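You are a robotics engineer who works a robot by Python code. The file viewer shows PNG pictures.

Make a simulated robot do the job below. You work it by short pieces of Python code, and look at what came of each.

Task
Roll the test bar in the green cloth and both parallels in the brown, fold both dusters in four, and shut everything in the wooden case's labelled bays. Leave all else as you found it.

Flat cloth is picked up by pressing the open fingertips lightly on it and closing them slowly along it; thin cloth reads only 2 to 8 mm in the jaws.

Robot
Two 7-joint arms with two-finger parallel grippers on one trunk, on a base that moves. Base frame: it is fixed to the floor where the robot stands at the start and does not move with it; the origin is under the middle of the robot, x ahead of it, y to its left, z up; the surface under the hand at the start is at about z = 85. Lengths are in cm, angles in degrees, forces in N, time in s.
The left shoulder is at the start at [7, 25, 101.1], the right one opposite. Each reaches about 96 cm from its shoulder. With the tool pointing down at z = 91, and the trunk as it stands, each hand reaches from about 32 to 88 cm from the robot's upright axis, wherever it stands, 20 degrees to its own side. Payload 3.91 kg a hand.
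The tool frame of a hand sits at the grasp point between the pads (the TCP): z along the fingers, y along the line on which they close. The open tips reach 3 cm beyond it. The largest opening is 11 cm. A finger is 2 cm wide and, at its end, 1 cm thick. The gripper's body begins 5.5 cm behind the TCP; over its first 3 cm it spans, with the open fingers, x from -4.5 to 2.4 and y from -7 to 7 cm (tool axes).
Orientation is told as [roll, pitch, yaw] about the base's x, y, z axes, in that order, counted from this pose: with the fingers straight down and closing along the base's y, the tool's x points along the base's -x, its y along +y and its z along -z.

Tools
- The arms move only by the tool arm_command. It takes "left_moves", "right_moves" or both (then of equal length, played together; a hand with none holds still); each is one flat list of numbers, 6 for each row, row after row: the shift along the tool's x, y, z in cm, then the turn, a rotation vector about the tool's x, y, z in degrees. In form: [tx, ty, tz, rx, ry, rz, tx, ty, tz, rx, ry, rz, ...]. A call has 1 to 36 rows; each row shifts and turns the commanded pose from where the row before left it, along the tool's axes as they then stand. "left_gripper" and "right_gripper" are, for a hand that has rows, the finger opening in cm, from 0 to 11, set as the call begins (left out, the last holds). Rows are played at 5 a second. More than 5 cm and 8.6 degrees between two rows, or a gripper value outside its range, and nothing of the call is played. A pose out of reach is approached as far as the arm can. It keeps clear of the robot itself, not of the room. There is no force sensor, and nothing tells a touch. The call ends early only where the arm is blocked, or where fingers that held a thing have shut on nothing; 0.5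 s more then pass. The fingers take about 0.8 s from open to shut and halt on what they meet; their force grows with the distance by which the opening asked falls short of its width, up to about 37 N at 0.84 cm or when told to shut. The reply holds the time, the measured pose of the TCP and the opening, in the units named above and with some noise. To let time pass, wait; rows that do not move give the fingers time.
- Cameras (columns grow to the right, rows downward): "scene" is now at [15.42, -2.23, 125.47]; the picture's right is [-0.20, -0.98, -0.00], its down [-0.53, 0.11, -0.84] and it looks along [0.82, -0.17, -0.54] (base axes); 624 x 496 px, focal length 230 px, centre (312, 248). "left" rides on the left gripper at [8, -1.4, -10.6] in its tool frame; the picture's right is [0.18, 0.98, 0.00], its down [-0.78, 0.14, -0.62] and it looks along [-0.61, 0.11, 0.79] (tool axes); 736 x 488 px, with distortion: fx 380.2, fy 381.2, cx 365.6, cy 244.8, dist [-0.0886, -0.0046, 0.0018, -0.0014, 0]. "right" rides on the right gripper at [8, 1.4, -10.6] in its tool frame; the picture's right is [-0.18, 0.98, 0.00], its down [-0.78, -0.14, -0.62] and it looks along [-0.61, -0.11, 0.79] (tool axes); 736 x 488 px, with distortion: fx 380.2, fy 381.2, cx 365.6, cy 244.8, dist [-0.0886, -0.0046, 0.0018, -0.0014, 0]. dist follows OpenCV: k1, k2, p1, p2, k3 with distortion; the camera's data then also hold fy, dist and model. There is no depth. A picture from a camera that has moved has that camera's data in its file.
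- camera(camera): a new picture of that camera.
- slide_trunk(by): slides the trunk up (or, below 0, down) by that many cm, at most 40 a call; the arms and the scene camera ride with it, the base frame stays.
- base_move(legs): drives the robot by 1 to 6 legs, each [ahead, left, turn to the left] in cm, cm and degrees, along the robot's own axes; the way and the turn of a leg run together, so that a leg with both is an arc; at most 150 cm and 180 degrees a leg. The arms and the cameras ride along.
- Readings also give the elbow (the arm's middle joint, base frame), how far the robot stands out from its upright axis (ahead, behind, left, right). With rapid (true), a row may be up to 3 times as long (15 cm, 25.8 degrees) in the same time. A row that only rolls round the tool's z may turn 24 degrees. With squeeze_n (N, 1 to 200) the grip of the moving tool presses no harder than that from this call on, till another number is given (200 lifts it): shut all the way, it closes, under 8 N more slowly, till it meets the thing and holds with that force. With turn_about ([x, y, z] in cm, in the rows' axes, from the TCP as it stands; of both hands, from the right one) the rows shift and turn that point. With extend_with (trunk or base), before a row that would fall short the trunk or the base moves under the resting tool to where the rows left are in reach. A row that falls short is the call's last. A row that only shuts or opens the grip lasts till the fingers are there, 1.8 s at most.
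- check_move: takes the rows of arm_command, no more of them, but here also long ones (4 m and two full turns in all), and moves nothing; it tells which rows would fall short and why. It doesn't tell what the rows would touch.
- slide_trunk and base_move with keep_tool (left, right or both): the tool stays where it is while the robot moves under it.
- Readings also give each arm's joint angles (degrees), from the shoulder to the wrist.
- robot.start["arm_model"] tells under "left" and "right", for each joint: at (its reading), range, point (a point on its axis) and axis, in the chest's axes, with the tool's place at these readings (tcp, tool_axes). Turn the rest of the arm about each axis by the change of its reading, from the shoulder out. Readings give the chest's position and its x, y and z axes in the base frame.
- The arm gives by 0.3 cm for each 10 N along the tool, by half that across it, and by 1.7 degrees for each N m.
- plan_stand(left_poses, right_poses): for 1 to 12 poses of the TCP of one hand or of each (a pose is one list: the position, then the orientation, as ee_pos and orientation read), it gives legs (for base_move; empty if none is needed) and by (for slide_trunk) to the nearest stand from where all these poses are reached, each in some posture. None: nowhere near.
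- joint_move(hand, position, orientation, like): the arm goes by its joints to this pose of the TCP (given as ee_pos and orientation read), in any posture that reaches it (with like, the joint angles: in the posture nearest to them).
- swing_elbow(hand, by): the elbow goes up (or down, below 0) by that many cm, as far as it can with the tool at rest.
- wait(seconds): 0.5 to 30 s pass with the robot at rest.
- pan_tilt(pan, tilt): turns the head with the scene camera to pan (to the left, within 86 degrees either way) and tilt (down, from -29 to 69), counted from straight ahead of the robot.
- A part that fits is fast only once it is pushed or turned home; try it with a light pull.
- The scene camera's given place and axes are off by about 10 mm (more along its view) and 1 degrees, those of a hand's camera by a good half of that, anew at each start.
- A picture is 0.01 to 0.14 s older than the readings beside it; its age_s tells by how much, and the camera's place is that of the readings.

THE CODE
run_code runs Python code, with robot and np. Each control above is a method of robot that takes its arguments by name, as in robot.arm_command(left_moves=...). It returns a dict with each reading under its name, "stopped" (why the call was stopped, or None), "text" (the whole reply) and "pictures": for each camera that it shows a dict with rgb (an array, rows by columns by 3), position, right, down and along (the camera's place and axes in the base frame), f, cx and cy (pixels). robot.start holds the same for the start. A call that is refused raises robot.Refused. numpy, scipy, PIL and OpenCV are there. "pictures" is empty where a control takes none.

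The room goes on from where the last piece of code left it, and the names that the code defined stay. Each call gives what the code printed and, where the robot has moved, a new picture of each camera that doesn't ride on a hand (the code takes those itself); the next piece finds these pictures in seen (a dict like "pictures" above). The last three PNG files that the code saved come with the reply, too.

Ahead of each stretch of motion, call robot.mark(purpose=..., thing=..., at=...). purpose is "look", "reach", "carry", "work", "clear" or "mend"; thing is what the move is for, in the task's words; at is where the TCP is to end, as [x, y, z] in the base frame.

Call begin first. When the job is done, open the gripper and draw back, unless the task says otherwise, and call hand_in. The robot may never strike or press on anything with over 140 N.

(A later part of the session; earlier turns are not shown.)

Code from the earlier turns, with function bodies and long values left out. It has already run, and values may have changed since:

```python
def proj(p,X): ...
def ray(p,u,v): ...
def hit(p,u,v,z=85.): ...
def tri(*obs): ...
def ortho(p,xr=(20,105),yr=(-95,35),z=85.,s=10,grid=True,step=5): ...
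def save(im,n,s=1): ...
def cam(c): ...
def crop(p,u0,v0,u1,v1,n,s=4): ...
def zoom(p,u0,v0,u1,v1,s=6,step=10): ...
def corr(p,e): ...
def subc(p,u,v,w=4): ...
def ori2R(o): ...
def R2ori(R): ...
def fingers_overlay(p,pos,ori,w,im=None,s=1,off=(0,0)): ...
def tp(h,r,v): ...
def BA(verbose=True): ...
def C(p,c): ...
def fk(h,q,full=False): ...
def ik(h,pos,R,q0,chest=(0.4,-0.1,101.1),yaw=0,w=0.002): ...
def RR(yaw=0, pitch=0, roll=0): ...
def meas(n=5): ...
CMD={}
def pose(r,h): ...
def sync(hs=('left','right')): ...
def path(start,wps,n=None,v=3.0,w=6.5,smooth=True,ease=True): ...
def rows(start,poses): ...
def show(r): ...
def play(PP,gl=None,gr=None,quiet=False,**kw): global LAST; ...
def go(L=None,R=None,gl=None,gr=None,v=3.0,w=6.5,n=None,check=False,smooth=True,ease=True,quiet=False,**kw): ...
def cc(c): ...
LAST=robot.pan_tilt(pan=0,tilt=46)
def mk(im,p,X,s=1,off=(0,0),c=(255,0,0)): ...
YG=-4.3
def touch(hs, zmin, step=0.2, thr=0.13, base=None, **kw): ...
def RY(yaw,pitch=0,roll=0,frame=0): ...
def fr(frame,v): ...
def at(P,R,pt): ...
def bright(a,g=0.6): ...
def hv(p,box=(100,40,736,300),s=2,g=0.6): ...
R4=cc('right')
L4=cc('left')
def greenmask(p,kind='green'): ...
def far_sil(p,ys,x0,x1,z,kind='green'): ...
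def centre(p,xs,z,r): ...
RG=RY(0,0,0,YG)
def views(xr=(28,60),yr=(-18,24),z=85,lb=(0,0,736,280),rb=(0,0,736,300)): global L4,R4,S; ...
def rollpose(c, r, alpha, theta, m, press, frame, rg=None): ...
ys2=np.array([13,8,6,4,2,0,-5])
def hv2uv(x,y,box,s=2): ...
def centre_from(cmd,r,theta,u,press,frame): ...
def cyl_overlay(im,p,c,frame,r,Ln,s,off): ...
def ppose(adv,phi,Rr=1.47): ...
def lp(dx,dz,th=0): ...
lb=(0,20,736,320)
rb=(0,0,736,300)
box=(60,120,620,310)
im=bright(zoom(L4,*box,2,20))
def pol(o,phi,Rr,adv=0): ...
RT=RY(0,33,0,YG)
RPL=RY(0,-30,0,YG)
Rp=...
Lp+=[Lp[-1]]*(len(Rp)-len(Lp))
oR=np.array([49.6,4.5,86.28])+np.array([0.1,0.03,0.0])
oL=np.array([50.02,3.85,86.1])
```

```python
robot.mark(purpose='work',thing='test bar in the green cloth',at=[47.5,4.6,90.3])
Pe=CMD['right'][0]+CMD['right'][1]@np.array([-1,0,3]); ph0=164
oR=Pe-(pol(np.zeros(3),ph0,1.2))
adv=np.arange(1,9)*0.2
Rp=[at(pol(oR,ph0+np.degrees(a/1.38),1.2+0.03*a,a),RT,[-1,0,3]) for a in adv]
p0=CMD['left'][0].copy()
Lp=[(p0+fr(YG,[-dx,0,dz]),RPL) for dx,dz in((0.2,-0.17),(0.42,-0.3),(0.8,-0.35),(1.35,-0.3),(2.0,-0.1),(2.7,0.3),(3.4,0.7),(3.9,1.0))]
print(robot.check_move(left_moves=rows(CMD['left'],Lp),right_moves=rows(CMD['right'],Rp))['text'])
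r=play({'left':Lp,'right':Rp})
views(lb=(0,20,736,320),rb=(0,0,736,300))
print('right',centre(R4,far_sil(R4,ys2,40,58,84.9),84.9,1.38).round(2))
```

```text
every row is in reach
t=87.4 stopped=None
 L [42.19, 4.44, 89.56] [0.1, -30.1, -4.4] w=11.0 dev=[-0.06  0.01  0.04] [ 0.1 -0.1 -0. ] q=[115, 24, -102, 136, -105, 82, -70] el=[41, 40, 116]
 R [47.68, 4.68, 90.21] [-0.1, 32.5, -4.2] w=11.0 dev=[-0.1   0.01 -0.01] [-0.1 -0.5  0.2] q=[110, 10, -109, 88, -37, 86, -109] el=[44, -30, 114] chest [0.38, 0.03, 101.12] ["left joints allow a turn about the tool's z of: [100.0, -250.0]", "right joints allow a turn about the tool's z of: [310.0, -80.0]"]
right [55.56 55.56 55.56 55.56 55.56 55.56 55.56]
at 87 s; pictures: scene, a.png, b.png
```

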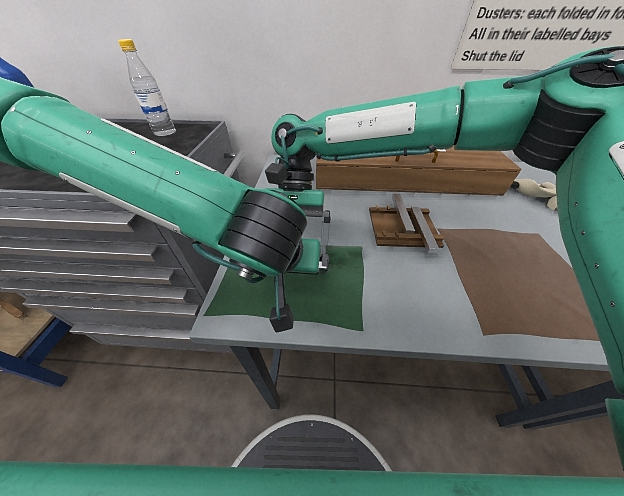

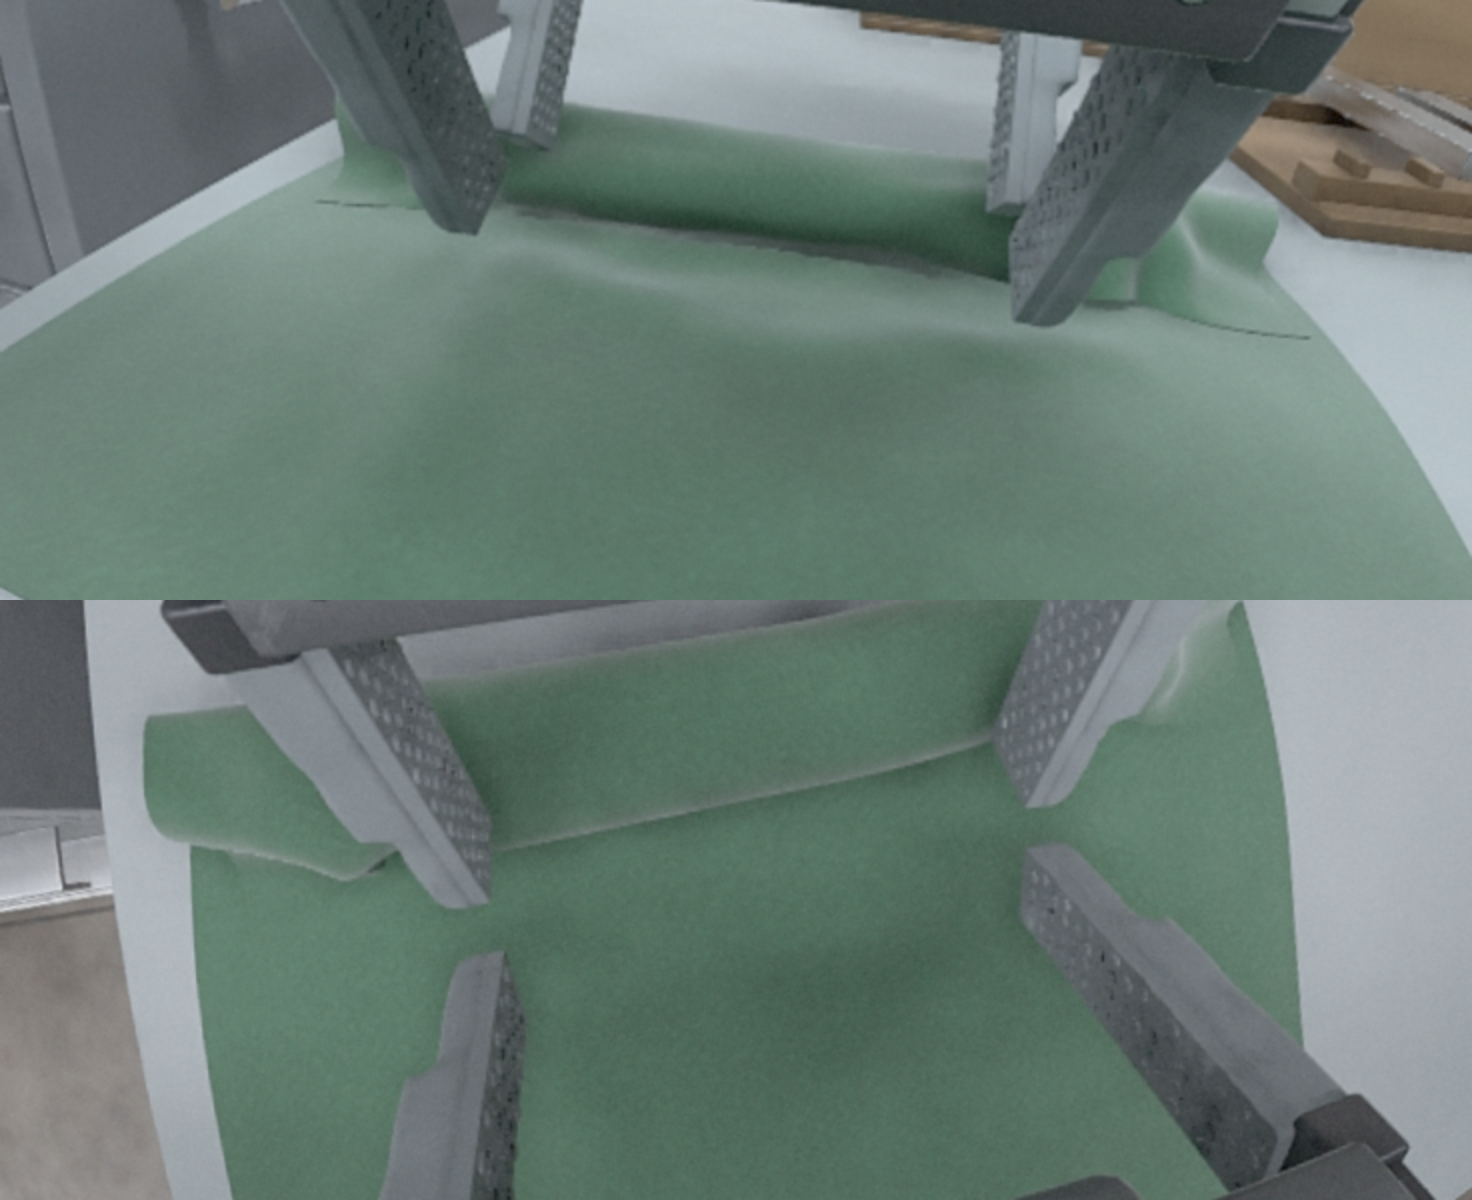

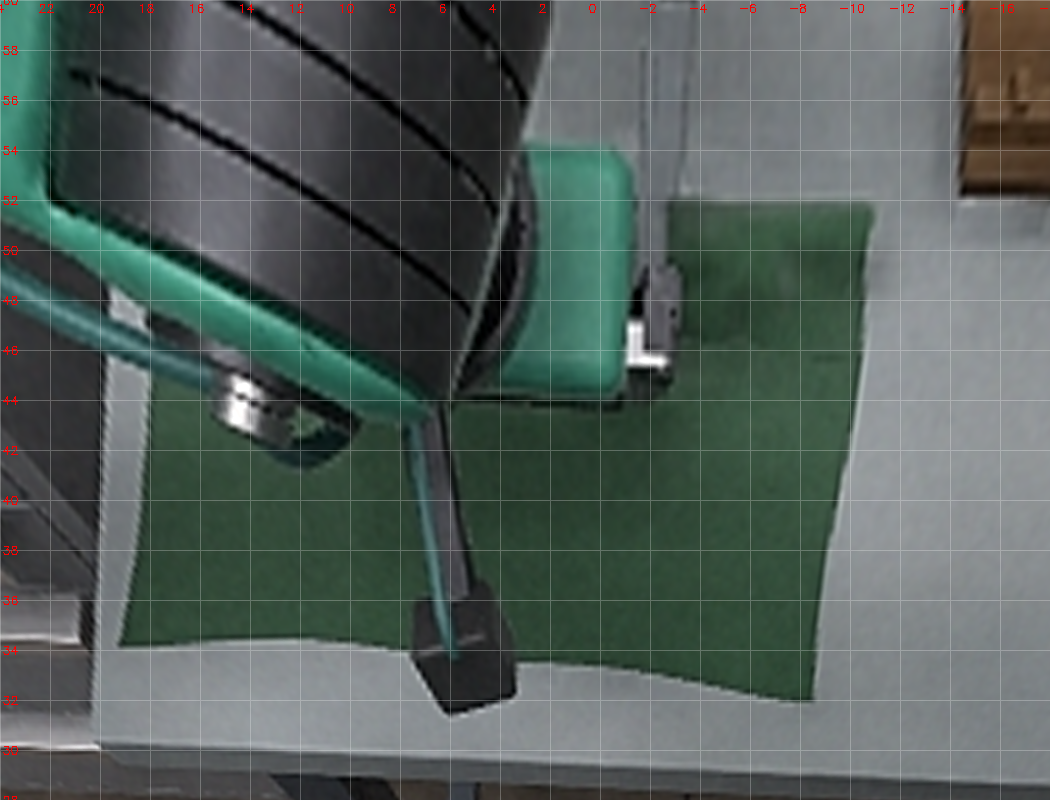

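```python
rb=(0,0,736,300); lb=(0,20,736,320)
def tang(p,xy,box,zc,sgn):
    X=hit(p,*hv2uv(*xy,box),zc); return X.round(2)
for a,b in(((560,660-600),(560,838-600)),((750,632-600),(750,800-600)),((880,610-600),(900,765-600)),((180,715-600),(190,840-600))):
    print('far',tang(R4,a,rb,86.3,1),'near',tang(R4,b,rb,86.3,1))
print(R4['position'],L4['position'])
for xy in((760,130),(760,245)):
    d=ray(L4,*hv2uv(*xy,lb)); print(xy,[(x,round(L4['position'][2]+d[2]*(x-L4['position'][0])/d[0],2)) for x in(47.5,48.5,49.5)])
```

```text
far [50.31  8.2  86.3 ] near [46.45  9.05 86.3 ]
far [50.    3.85 86.3 ] near [46.28  4.76 86.3 ]
far [49.85  0.72 86.3 ] near [46.22  1.19 86.3 ]
far [51.02 16.82 86.3 ] near [48.24 17.08 86.3 ]
[ 46.88077123   6.54848275 103.38161026] [29.82144585  3.91214561 94.7095931 ]
(760, 130) [(47.5, np.float64(88.03)), (48.5, np.float64(87.65)), (49.5, np.float64(87.27))]
(760, 245) [(47.5, np.float64(84.8)), (48.5, np.float64(84.24)), (49.5, np.float64(83.68))]
at 87 s; pictures: none, as the robot has not moved
```

```python
robot.mark(purpose='clear',thing='green cloth',at=[41,23,93])
Lw=[((41,8,93),RY(0,-25,0,YG)),((42,17,94),RY(0,-17,0,-25)),((44,23,93),RY(0,-12,0,-42))]
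Rw=[(CMD['right'][0]+[0.1,0,0.9],None),((49.6,4.5,92),RY(0,15,0,YG)),((49.1,4.55,91.4),RG)]
PP={'left':path(CMD['left'],Lw,11)}; PP['left']+=[PP['left'][-1]]*2; PP['right']=[CMD['right']]*5+path(CMD['right'],Rw,8)
print(robot.check_move(**{h+'_moves':rows(CMD[h],PP[h]) for h in PP})['text'])
robot.mark(purpose='reach',thing='test bar in the green cloth',at=[49.1,4.55,90.6])
play(PP)
views(lb=(0,20,736,320),rb=(0,0,736,300))
```

```text
every row is in reach
t=90.9 stopped=None
 L [43.94, 22.98, 93.01] [0.0, -12.3, -42.0] w=11.0 dev=[-0.06 -0.02  0.01] [-0.2 -0.2 -0. ] q=[114, 62, -97, 132, -78, 82, -152] el=[26, 59, 109]
 R [48.99, 4.55, 91.41] [0.1, -0.2, -4.5] w=11.0 dev=[-0.11  0.    0.01] [ 0.1 -0.2 -0.2] q=[124, 9, -113, 102, -59, 69, -96] el=[40, -30, 123] chest [0.37, 0.12, 101.09] ["left joints allow a turn about the tool's z of: [20.0, -330.0]", "right joints allow a turn about the tool's z of: [300.0, -80.0]"]
at 91 s; pictures: scene, a.png, b.png
```

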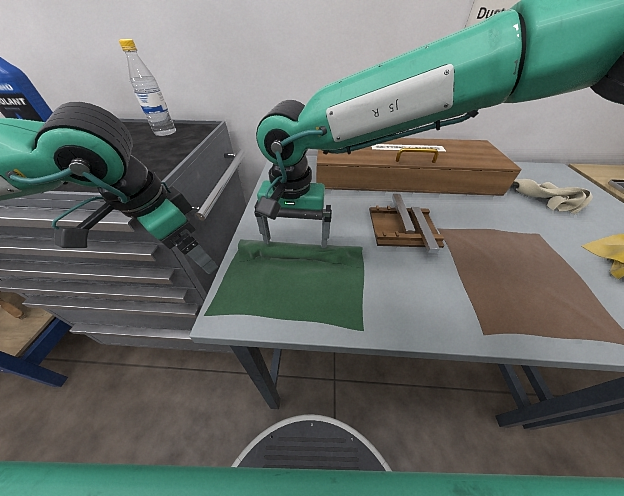

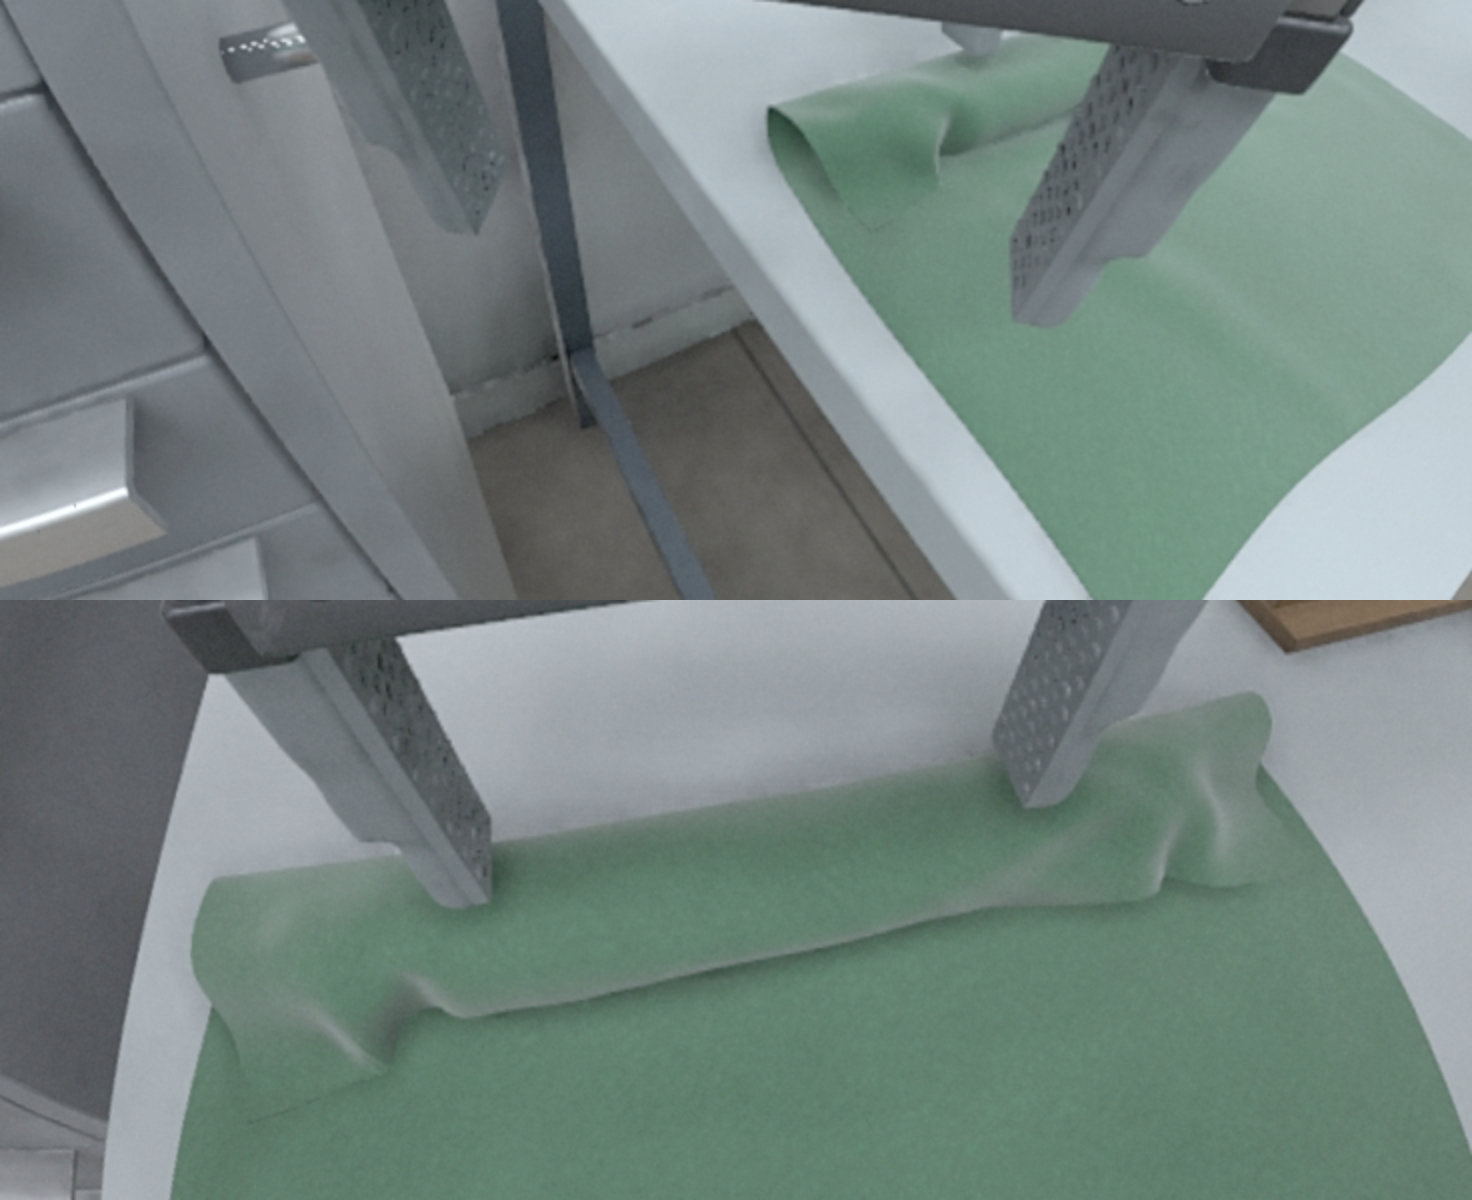

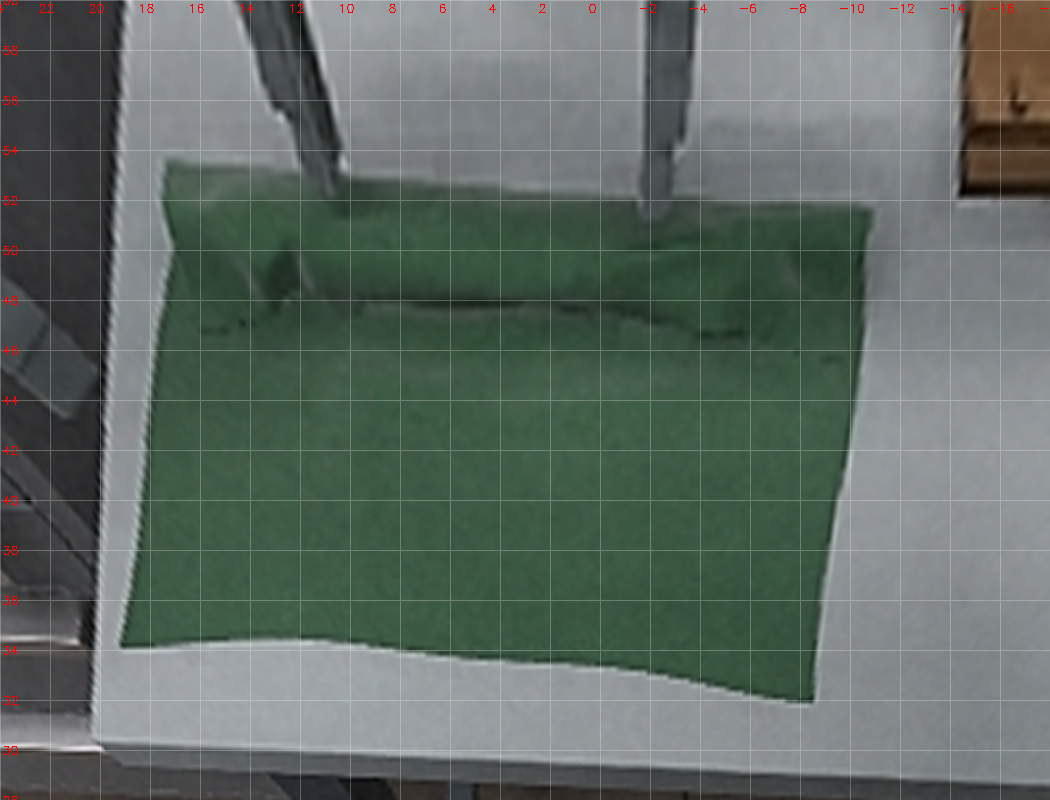

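```python
print('wall',[hit(L4,*hv2uv(*xy,(0,20,736,320)),0).round(1) for xy in((475,437),(700,338))],[hit(L4,*hv2uv(*xy,(0,20,736,320)),10).round(1) for xy in((470,390),(700,297))])
robot.mark(purpose='work',thing='test bar in the green cloth',at=[45.5,4.8,90.4])
r=go(R=[((49.4,4.53,90.35),RG)],n=2,ease=False,quiet=True); print(np.array(r['right_ee_pos'])-CMD['right'][0])
if r['right_ee_pos'][2]-CMD['right'][0][2]<0.12: touch(['right'],89.8,step=0.15,thr=0.12,base={'right':0.0})
r=go(R=[(CMD['right'][0]+fr(YG,[-3.8,0,0]),RG)],v=0.8)
views(lb=(0,20,736,320),rb=(0,0,736,300))
def width(p,y,x0,x1,z):
    xs=far_sil(p,[y],x0,x1,z); return xs
print('right',centre(R4,far_sil(R4,ys2,40,53,84.9),84.9,1.5).round(2))
```

```text
wall [array([100.6,  29. ,   0. ]), array([99.6, -7.9,  0. ])] [array([101.4,  27.3,  10. ]), array([99.9, -8.1, 10. ])]
[-0.07 -0.01  0.28]
t=93.3 stopped=None
 L [43.94, 22.98, 93.01] [0.0, -12.3, -42.0] w=11.0 dev=[-0.06 -0.02  0.01] [-0.2 -0.2 -0. ] q=[114, 62, -97, 132, -78, 82, -152] el=[26, 59, 109]
 R [45.58, 4.82, 90.38] [0.3, -0.3, -4.5] w=11.0 dev=[-0.03  0.01  0.03] [ 0.3 -0.3 -0.2] q=[125, 9, -113, 107, -60, 66, -91] el=[40, -29, 123] chest [0.34, 0.12, 101.04] ["right joints allow a turn about the tool's z of: [200.0, -90.0]"]
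right [45.17 47.01 46.94 46.81 46.69 46.52 44.07]
at 94 s; pictures: scene, a.png, b.png
```

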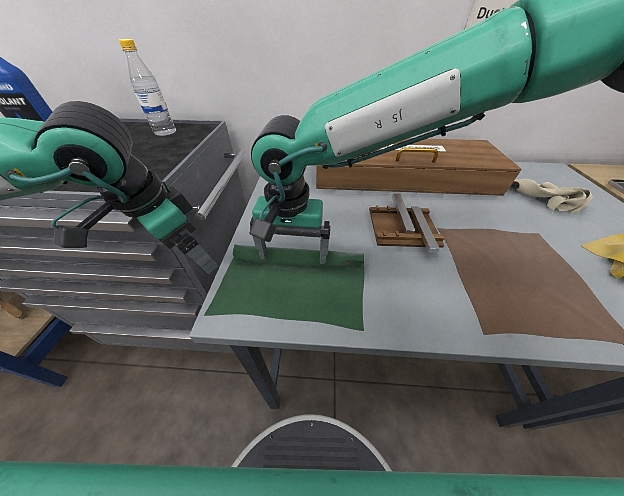

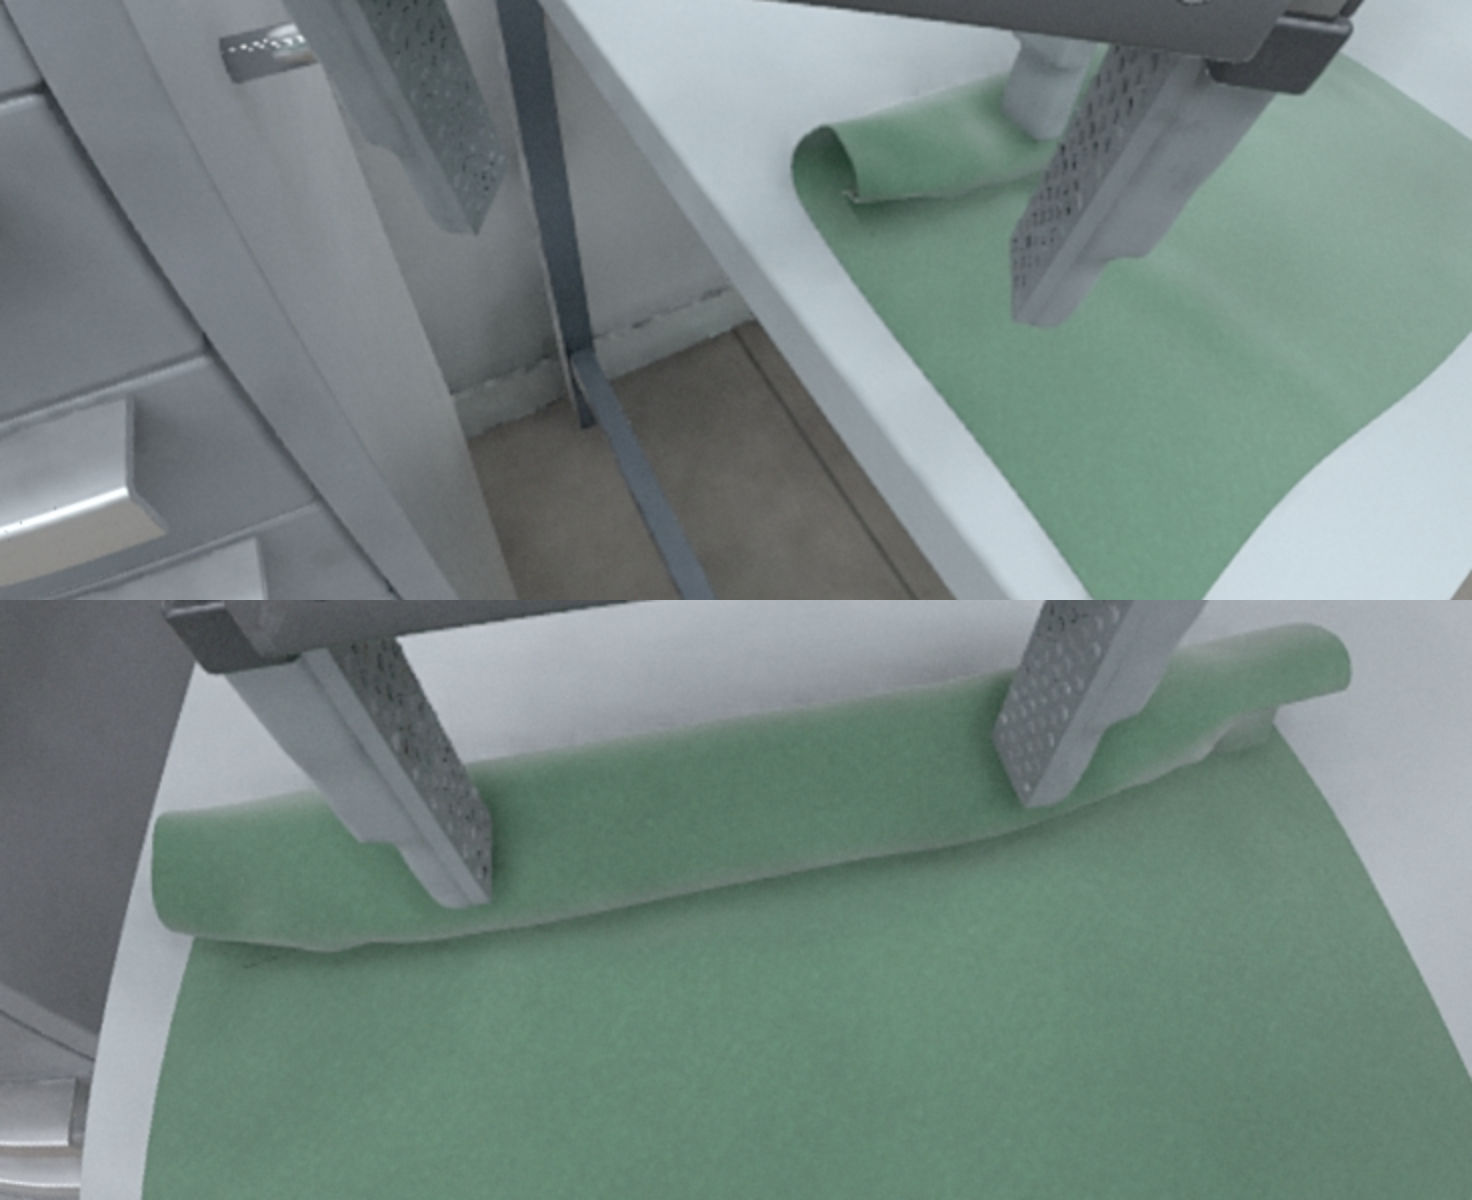

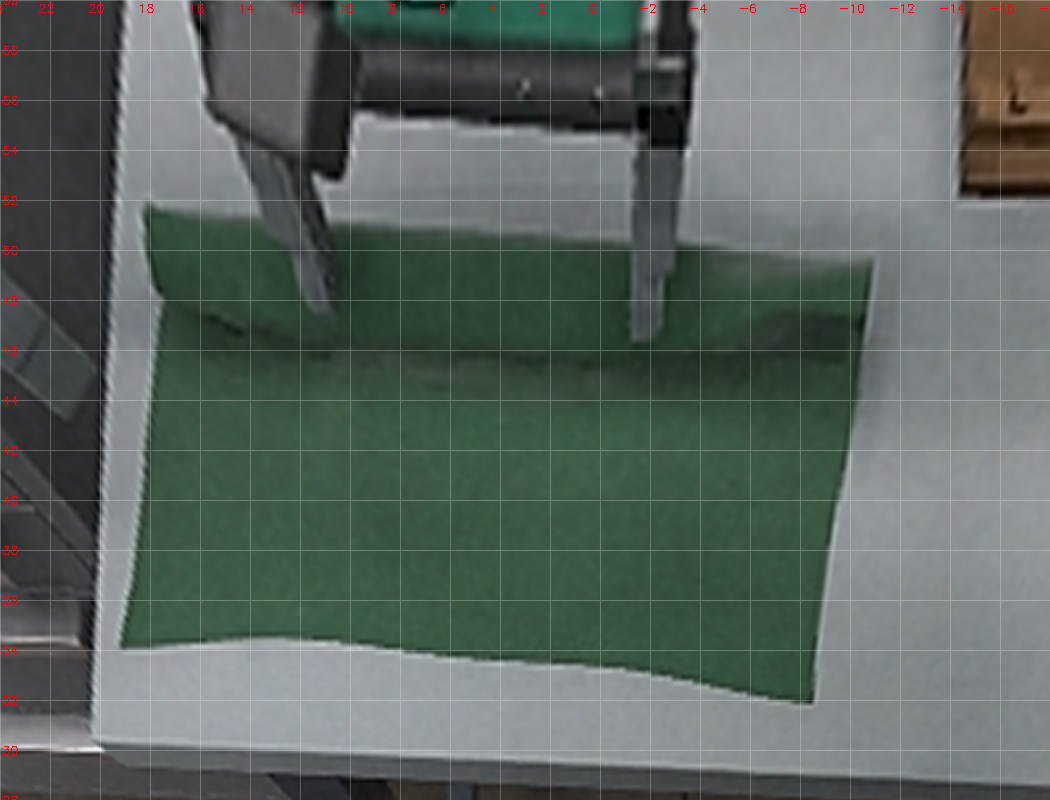

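```python
def stroke(h,b,ztop,frame,r=1.42,press=0.2,face=2.0,ph0=142,quiet=True):
    # b: roll centre (x,y); returns the new centre
    R_=RY(0,0,0,frame); c=np.array([b[0],b[1],ztop-r])
    def pt(dx,dz): return at(c+fr(frame,[dx,0,dz]),R_,[1,0,3])
    cur=CMD[h][0]+R_@np.array([1,0,3]); dx0=fr(-frame,cur-c)[0]
    Ps=[pt(dx0+0.1,r+0.6),pt((dx0+1.6)/2,r+0.9),pt(1.5,r+0.5)]
    f0=np.radians(ph0); Ps.append(pt((r+0.3)*np.sin(f0)+0.1,-(r+0.2)*np.cos(f0)))
    for ph in np.linspace(ph0,180,4)[1:]:
        f=np.radians(ph); a=(f-f0)*(r-0.05); Ps.append(pt(-a+r*np.sin(f),-r*np.cos(f)))
    for s_ in (0.08,0.3,0.53,0.77,0.93,1.0): Ps.append(pt(-a-2*face*s_,r-press))
    rr_=play({h:Ps},quiet=quiet)
    print('dev',(np.array(rr_[h+'_ee_pos'])-CMD[h][0]).round(2),'z',rr_[h+'_ee_pos'][2])
    return (c+fr(frame,[-a-face,0,0]))[:2]
b=np.array([47.05,4.7])
robot.mark(purpose='work',thing='test bar in the green cloth',at=[43,5,90.4])
b=stroke('right',b,87.63,YG,face=1.9); print(b)
views(lb=(0,20,736,320),rb=(0,0,736,300))
print('right',centre(R4,far_sil(R4,ys2,36,50,84.9),84.9,1.45).round(2))
```

```text
dev [-0.06  0.02  0.14] z 90.57
[44.24928748  4.91058663]
right [42.76 44.98 44.89 45.01 44.94 44.77 42.13]
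at 96 s; pictures: scene, a.png, b.png
```

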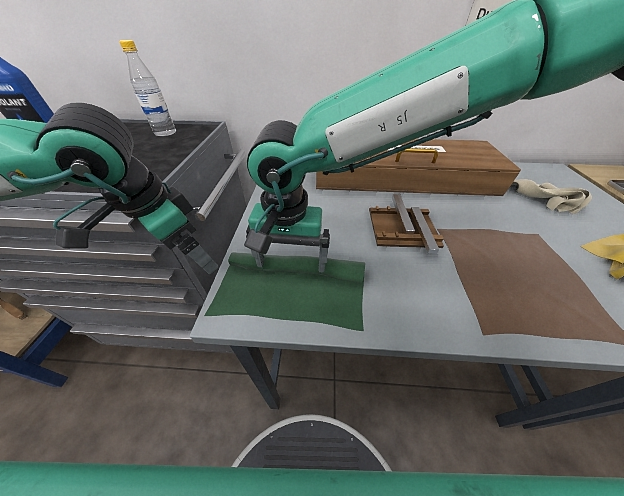

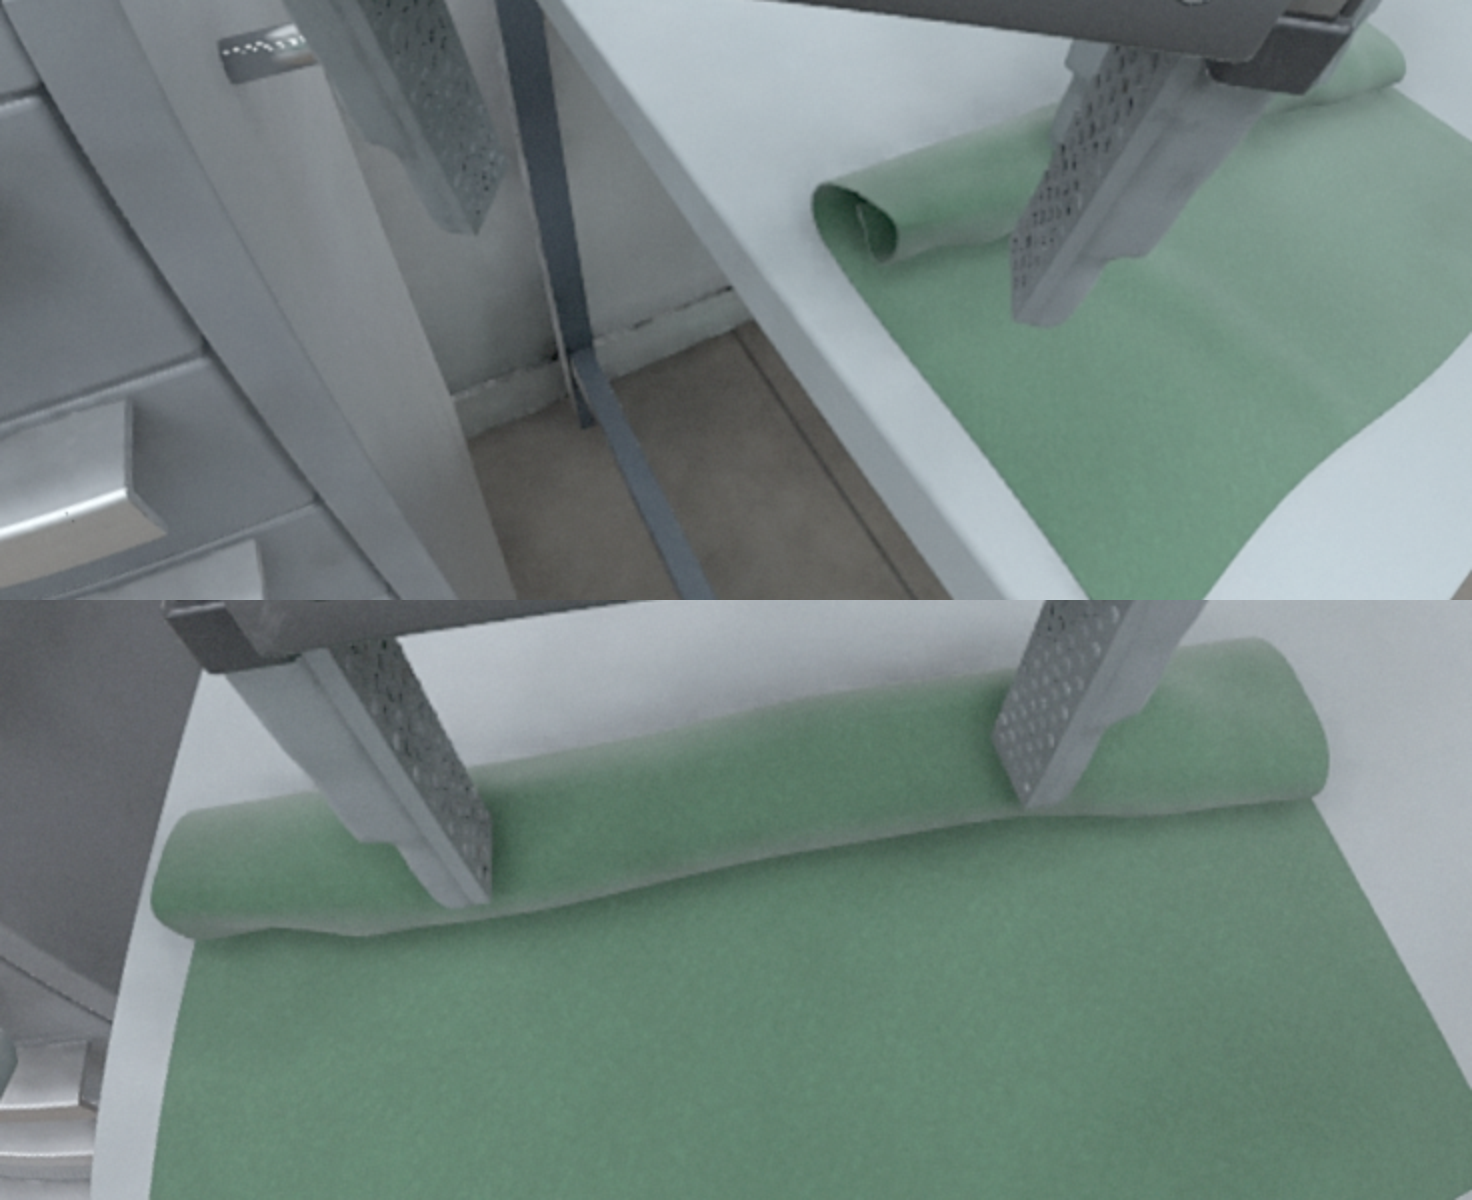

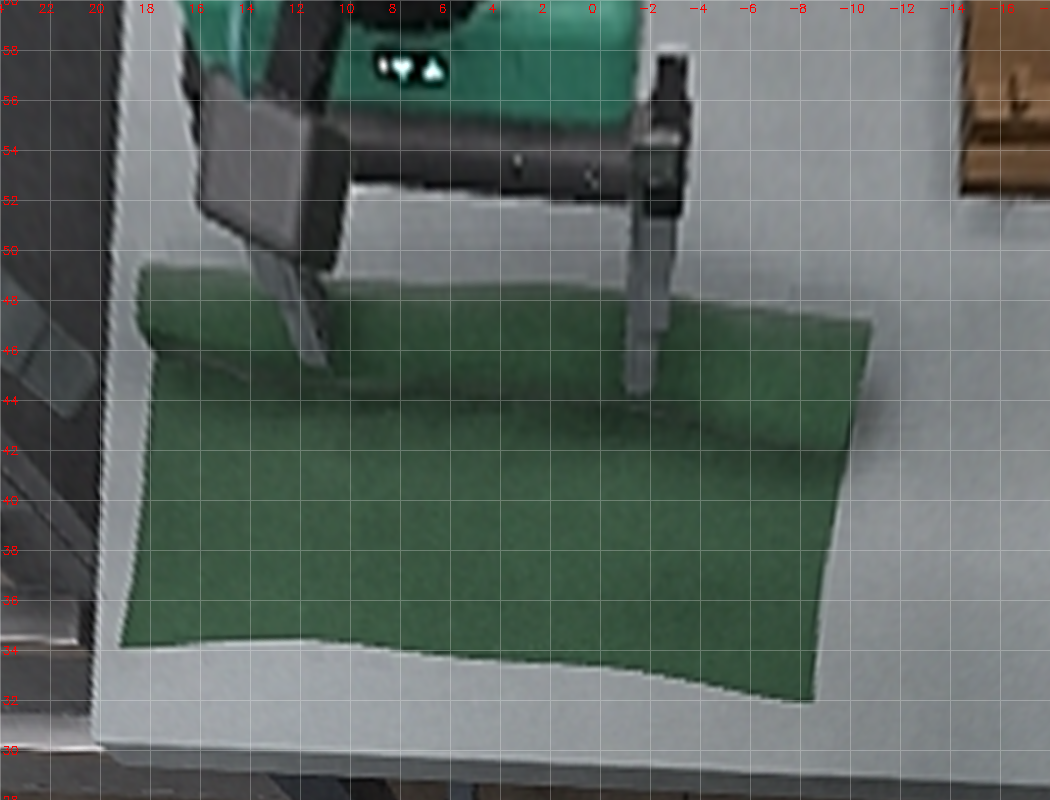

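```python
def bar_est(p,y0,x0,x1,z,r,kind='green'):
    ys_=y0+np.array([-3,-1.5,0,1.5,3]); c=centre(p,far_sil(p,ys_,x0,x1,z,kind),z,r); return np.nanmedian(c)
b=np.array([44.8,4.87]); zt=87.6
for k in range(2):
    robot.mark(purpose='work',thing='test bar in the green cloth',at=[round(b[0]-3.7,1),5.2,90.4])
    b2=stroke('right',b,zt,YG,face=2.0,r=1.45)
    R4=cc('right'); e=bar_est(R4,5,b2[0]-4,b2[0]+5,84.9,1.5); print(b2,e)
    b=np.array([0.35*b2[0]+0.65*e,b2[1]]); zt=max(zt,LAST['right_ee_pos'][2]-3)
views(lb=(0,20,736,320),rb=(0,0,736,300))
```

```text
dev [-0.04  0.04  0.3 ] z 90.7
[41.87972822  5.08957634] 41.91075164352188
dev [-0.12  0.03  0.17] z 90.67
[38.97962166  5.30915268] 38.91823240824226
at 102 s; pictures: scene, a.png, b.png
```

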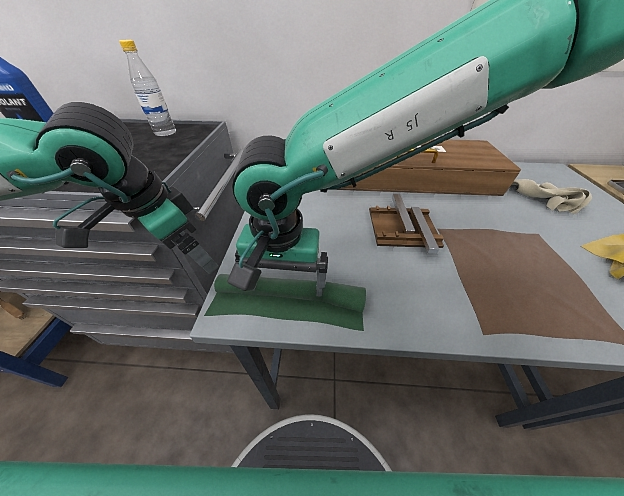

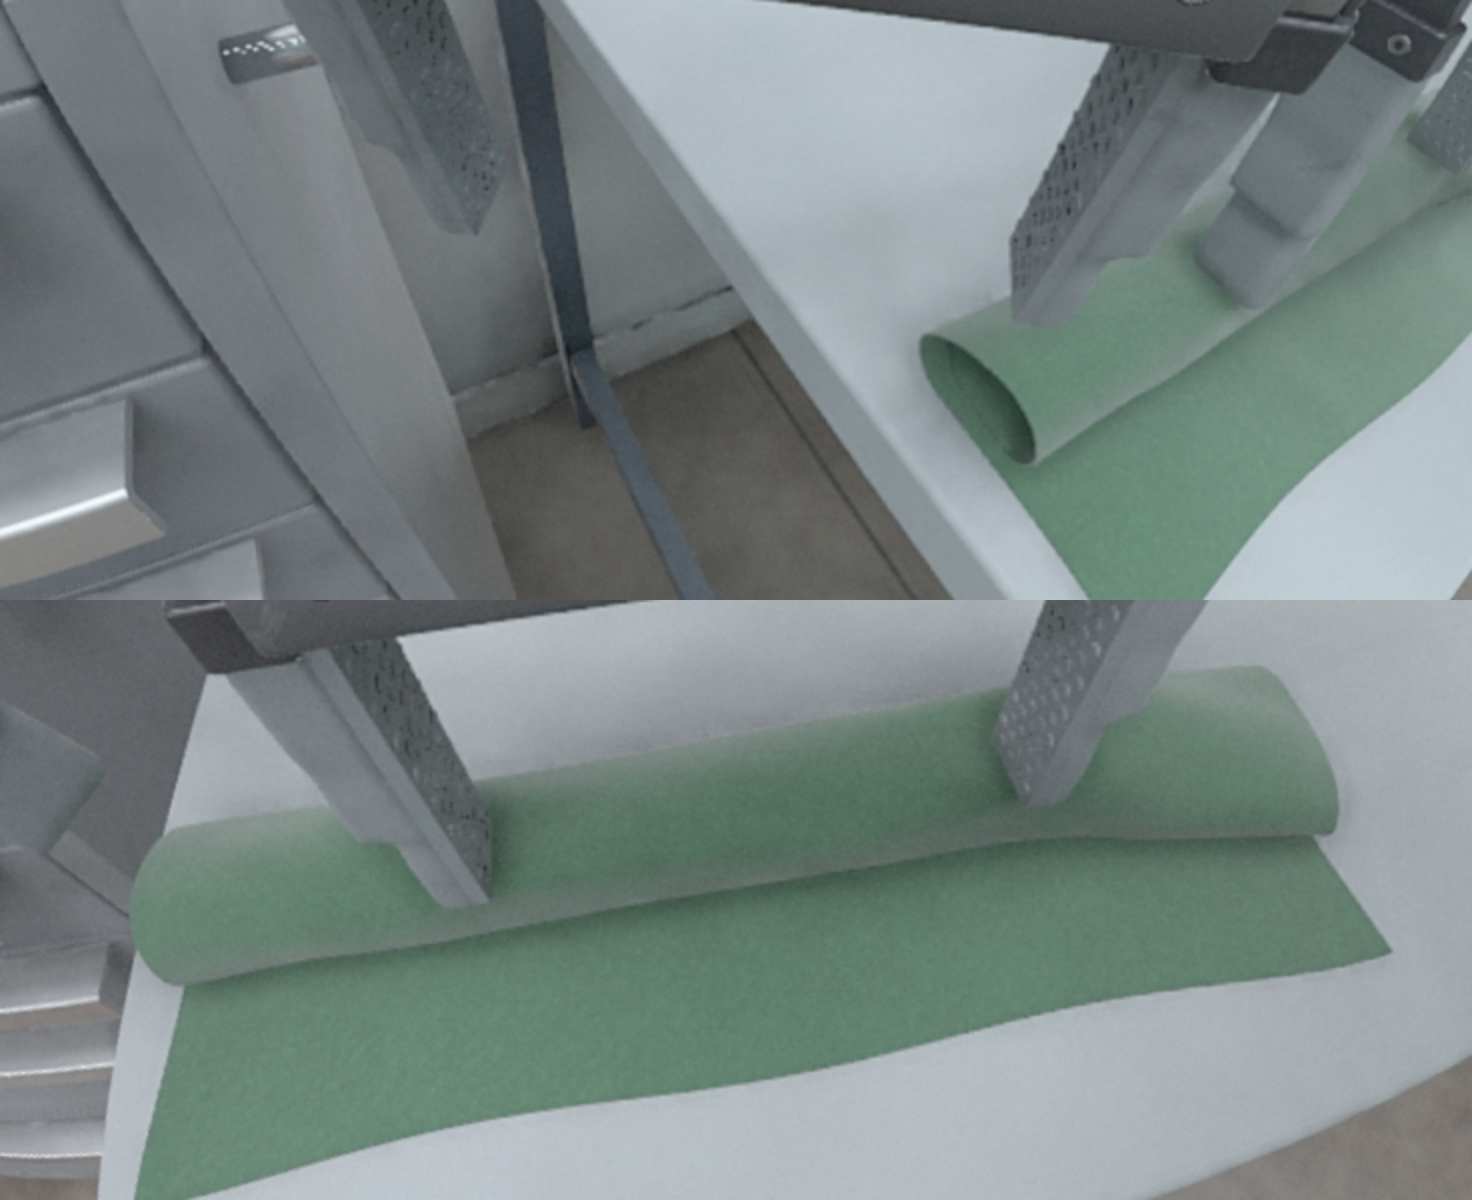

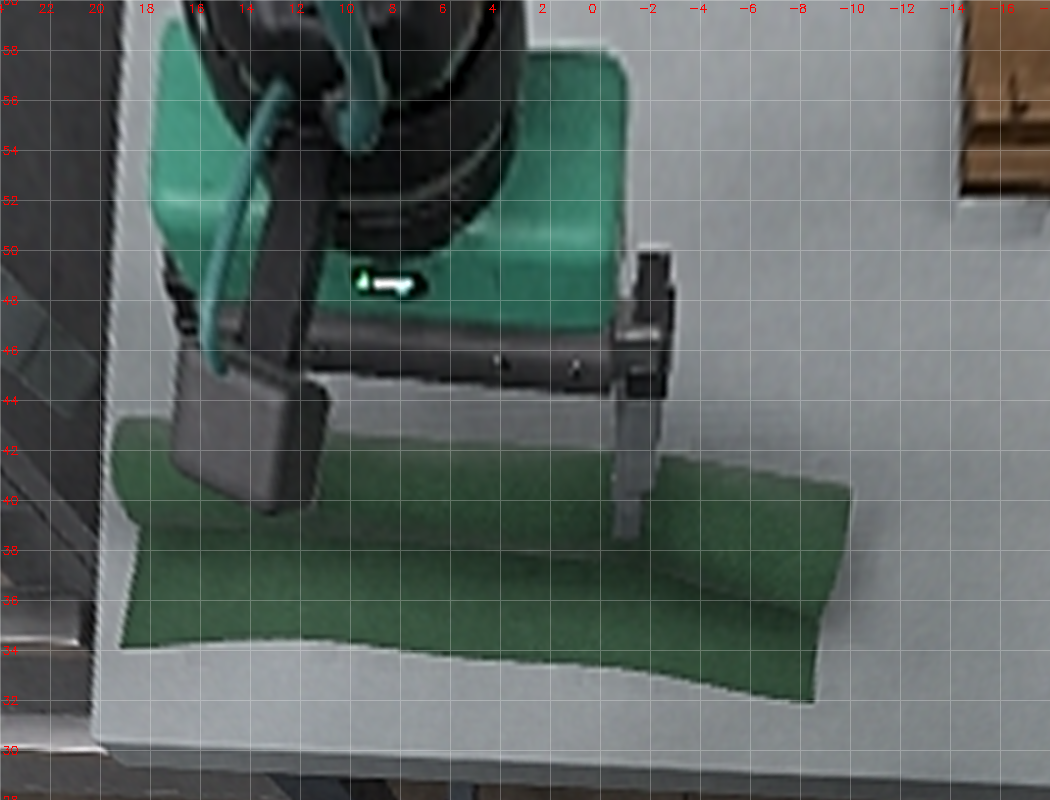

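```python
print(b,zt,CMD['right'][0])
for k in range(2):
    robot.mark(purpose='work',thing='test bar in the green cloth',at=[round(b[0]-3.7,1),5.6,90.5])
    b2=stroke('right',b,zt,YG,face=2.0,r=1.47)
    R4=cc('right'); e=bar_est(R4,5.5,b2[0]-4,b2[0]+5,84.9,1.5); print(b2,e)
    b=np.array([0.35*b2[0]+0.65*e,b2[1]]); zt=max(zt,LAST['right_ee_pos'][2]-3)
views(xr=(24,50),lb=(0,0,736,320),rb=(0,0,736,300))
```

```text
[38.93971865  5.30915268] 87.7 [37.98243653  5.3841314  90.5       ]
dev [-0.1   0.06  0.2 ] z 90.7
[36.0062197   5.52972357] 35.71134959837117
dev [-0.04  0.01  0.21] z 90.71
[32.88105519  5.75029446] 32.37023468262192
at 108 s; pictures: scene, a.png, b.png
```

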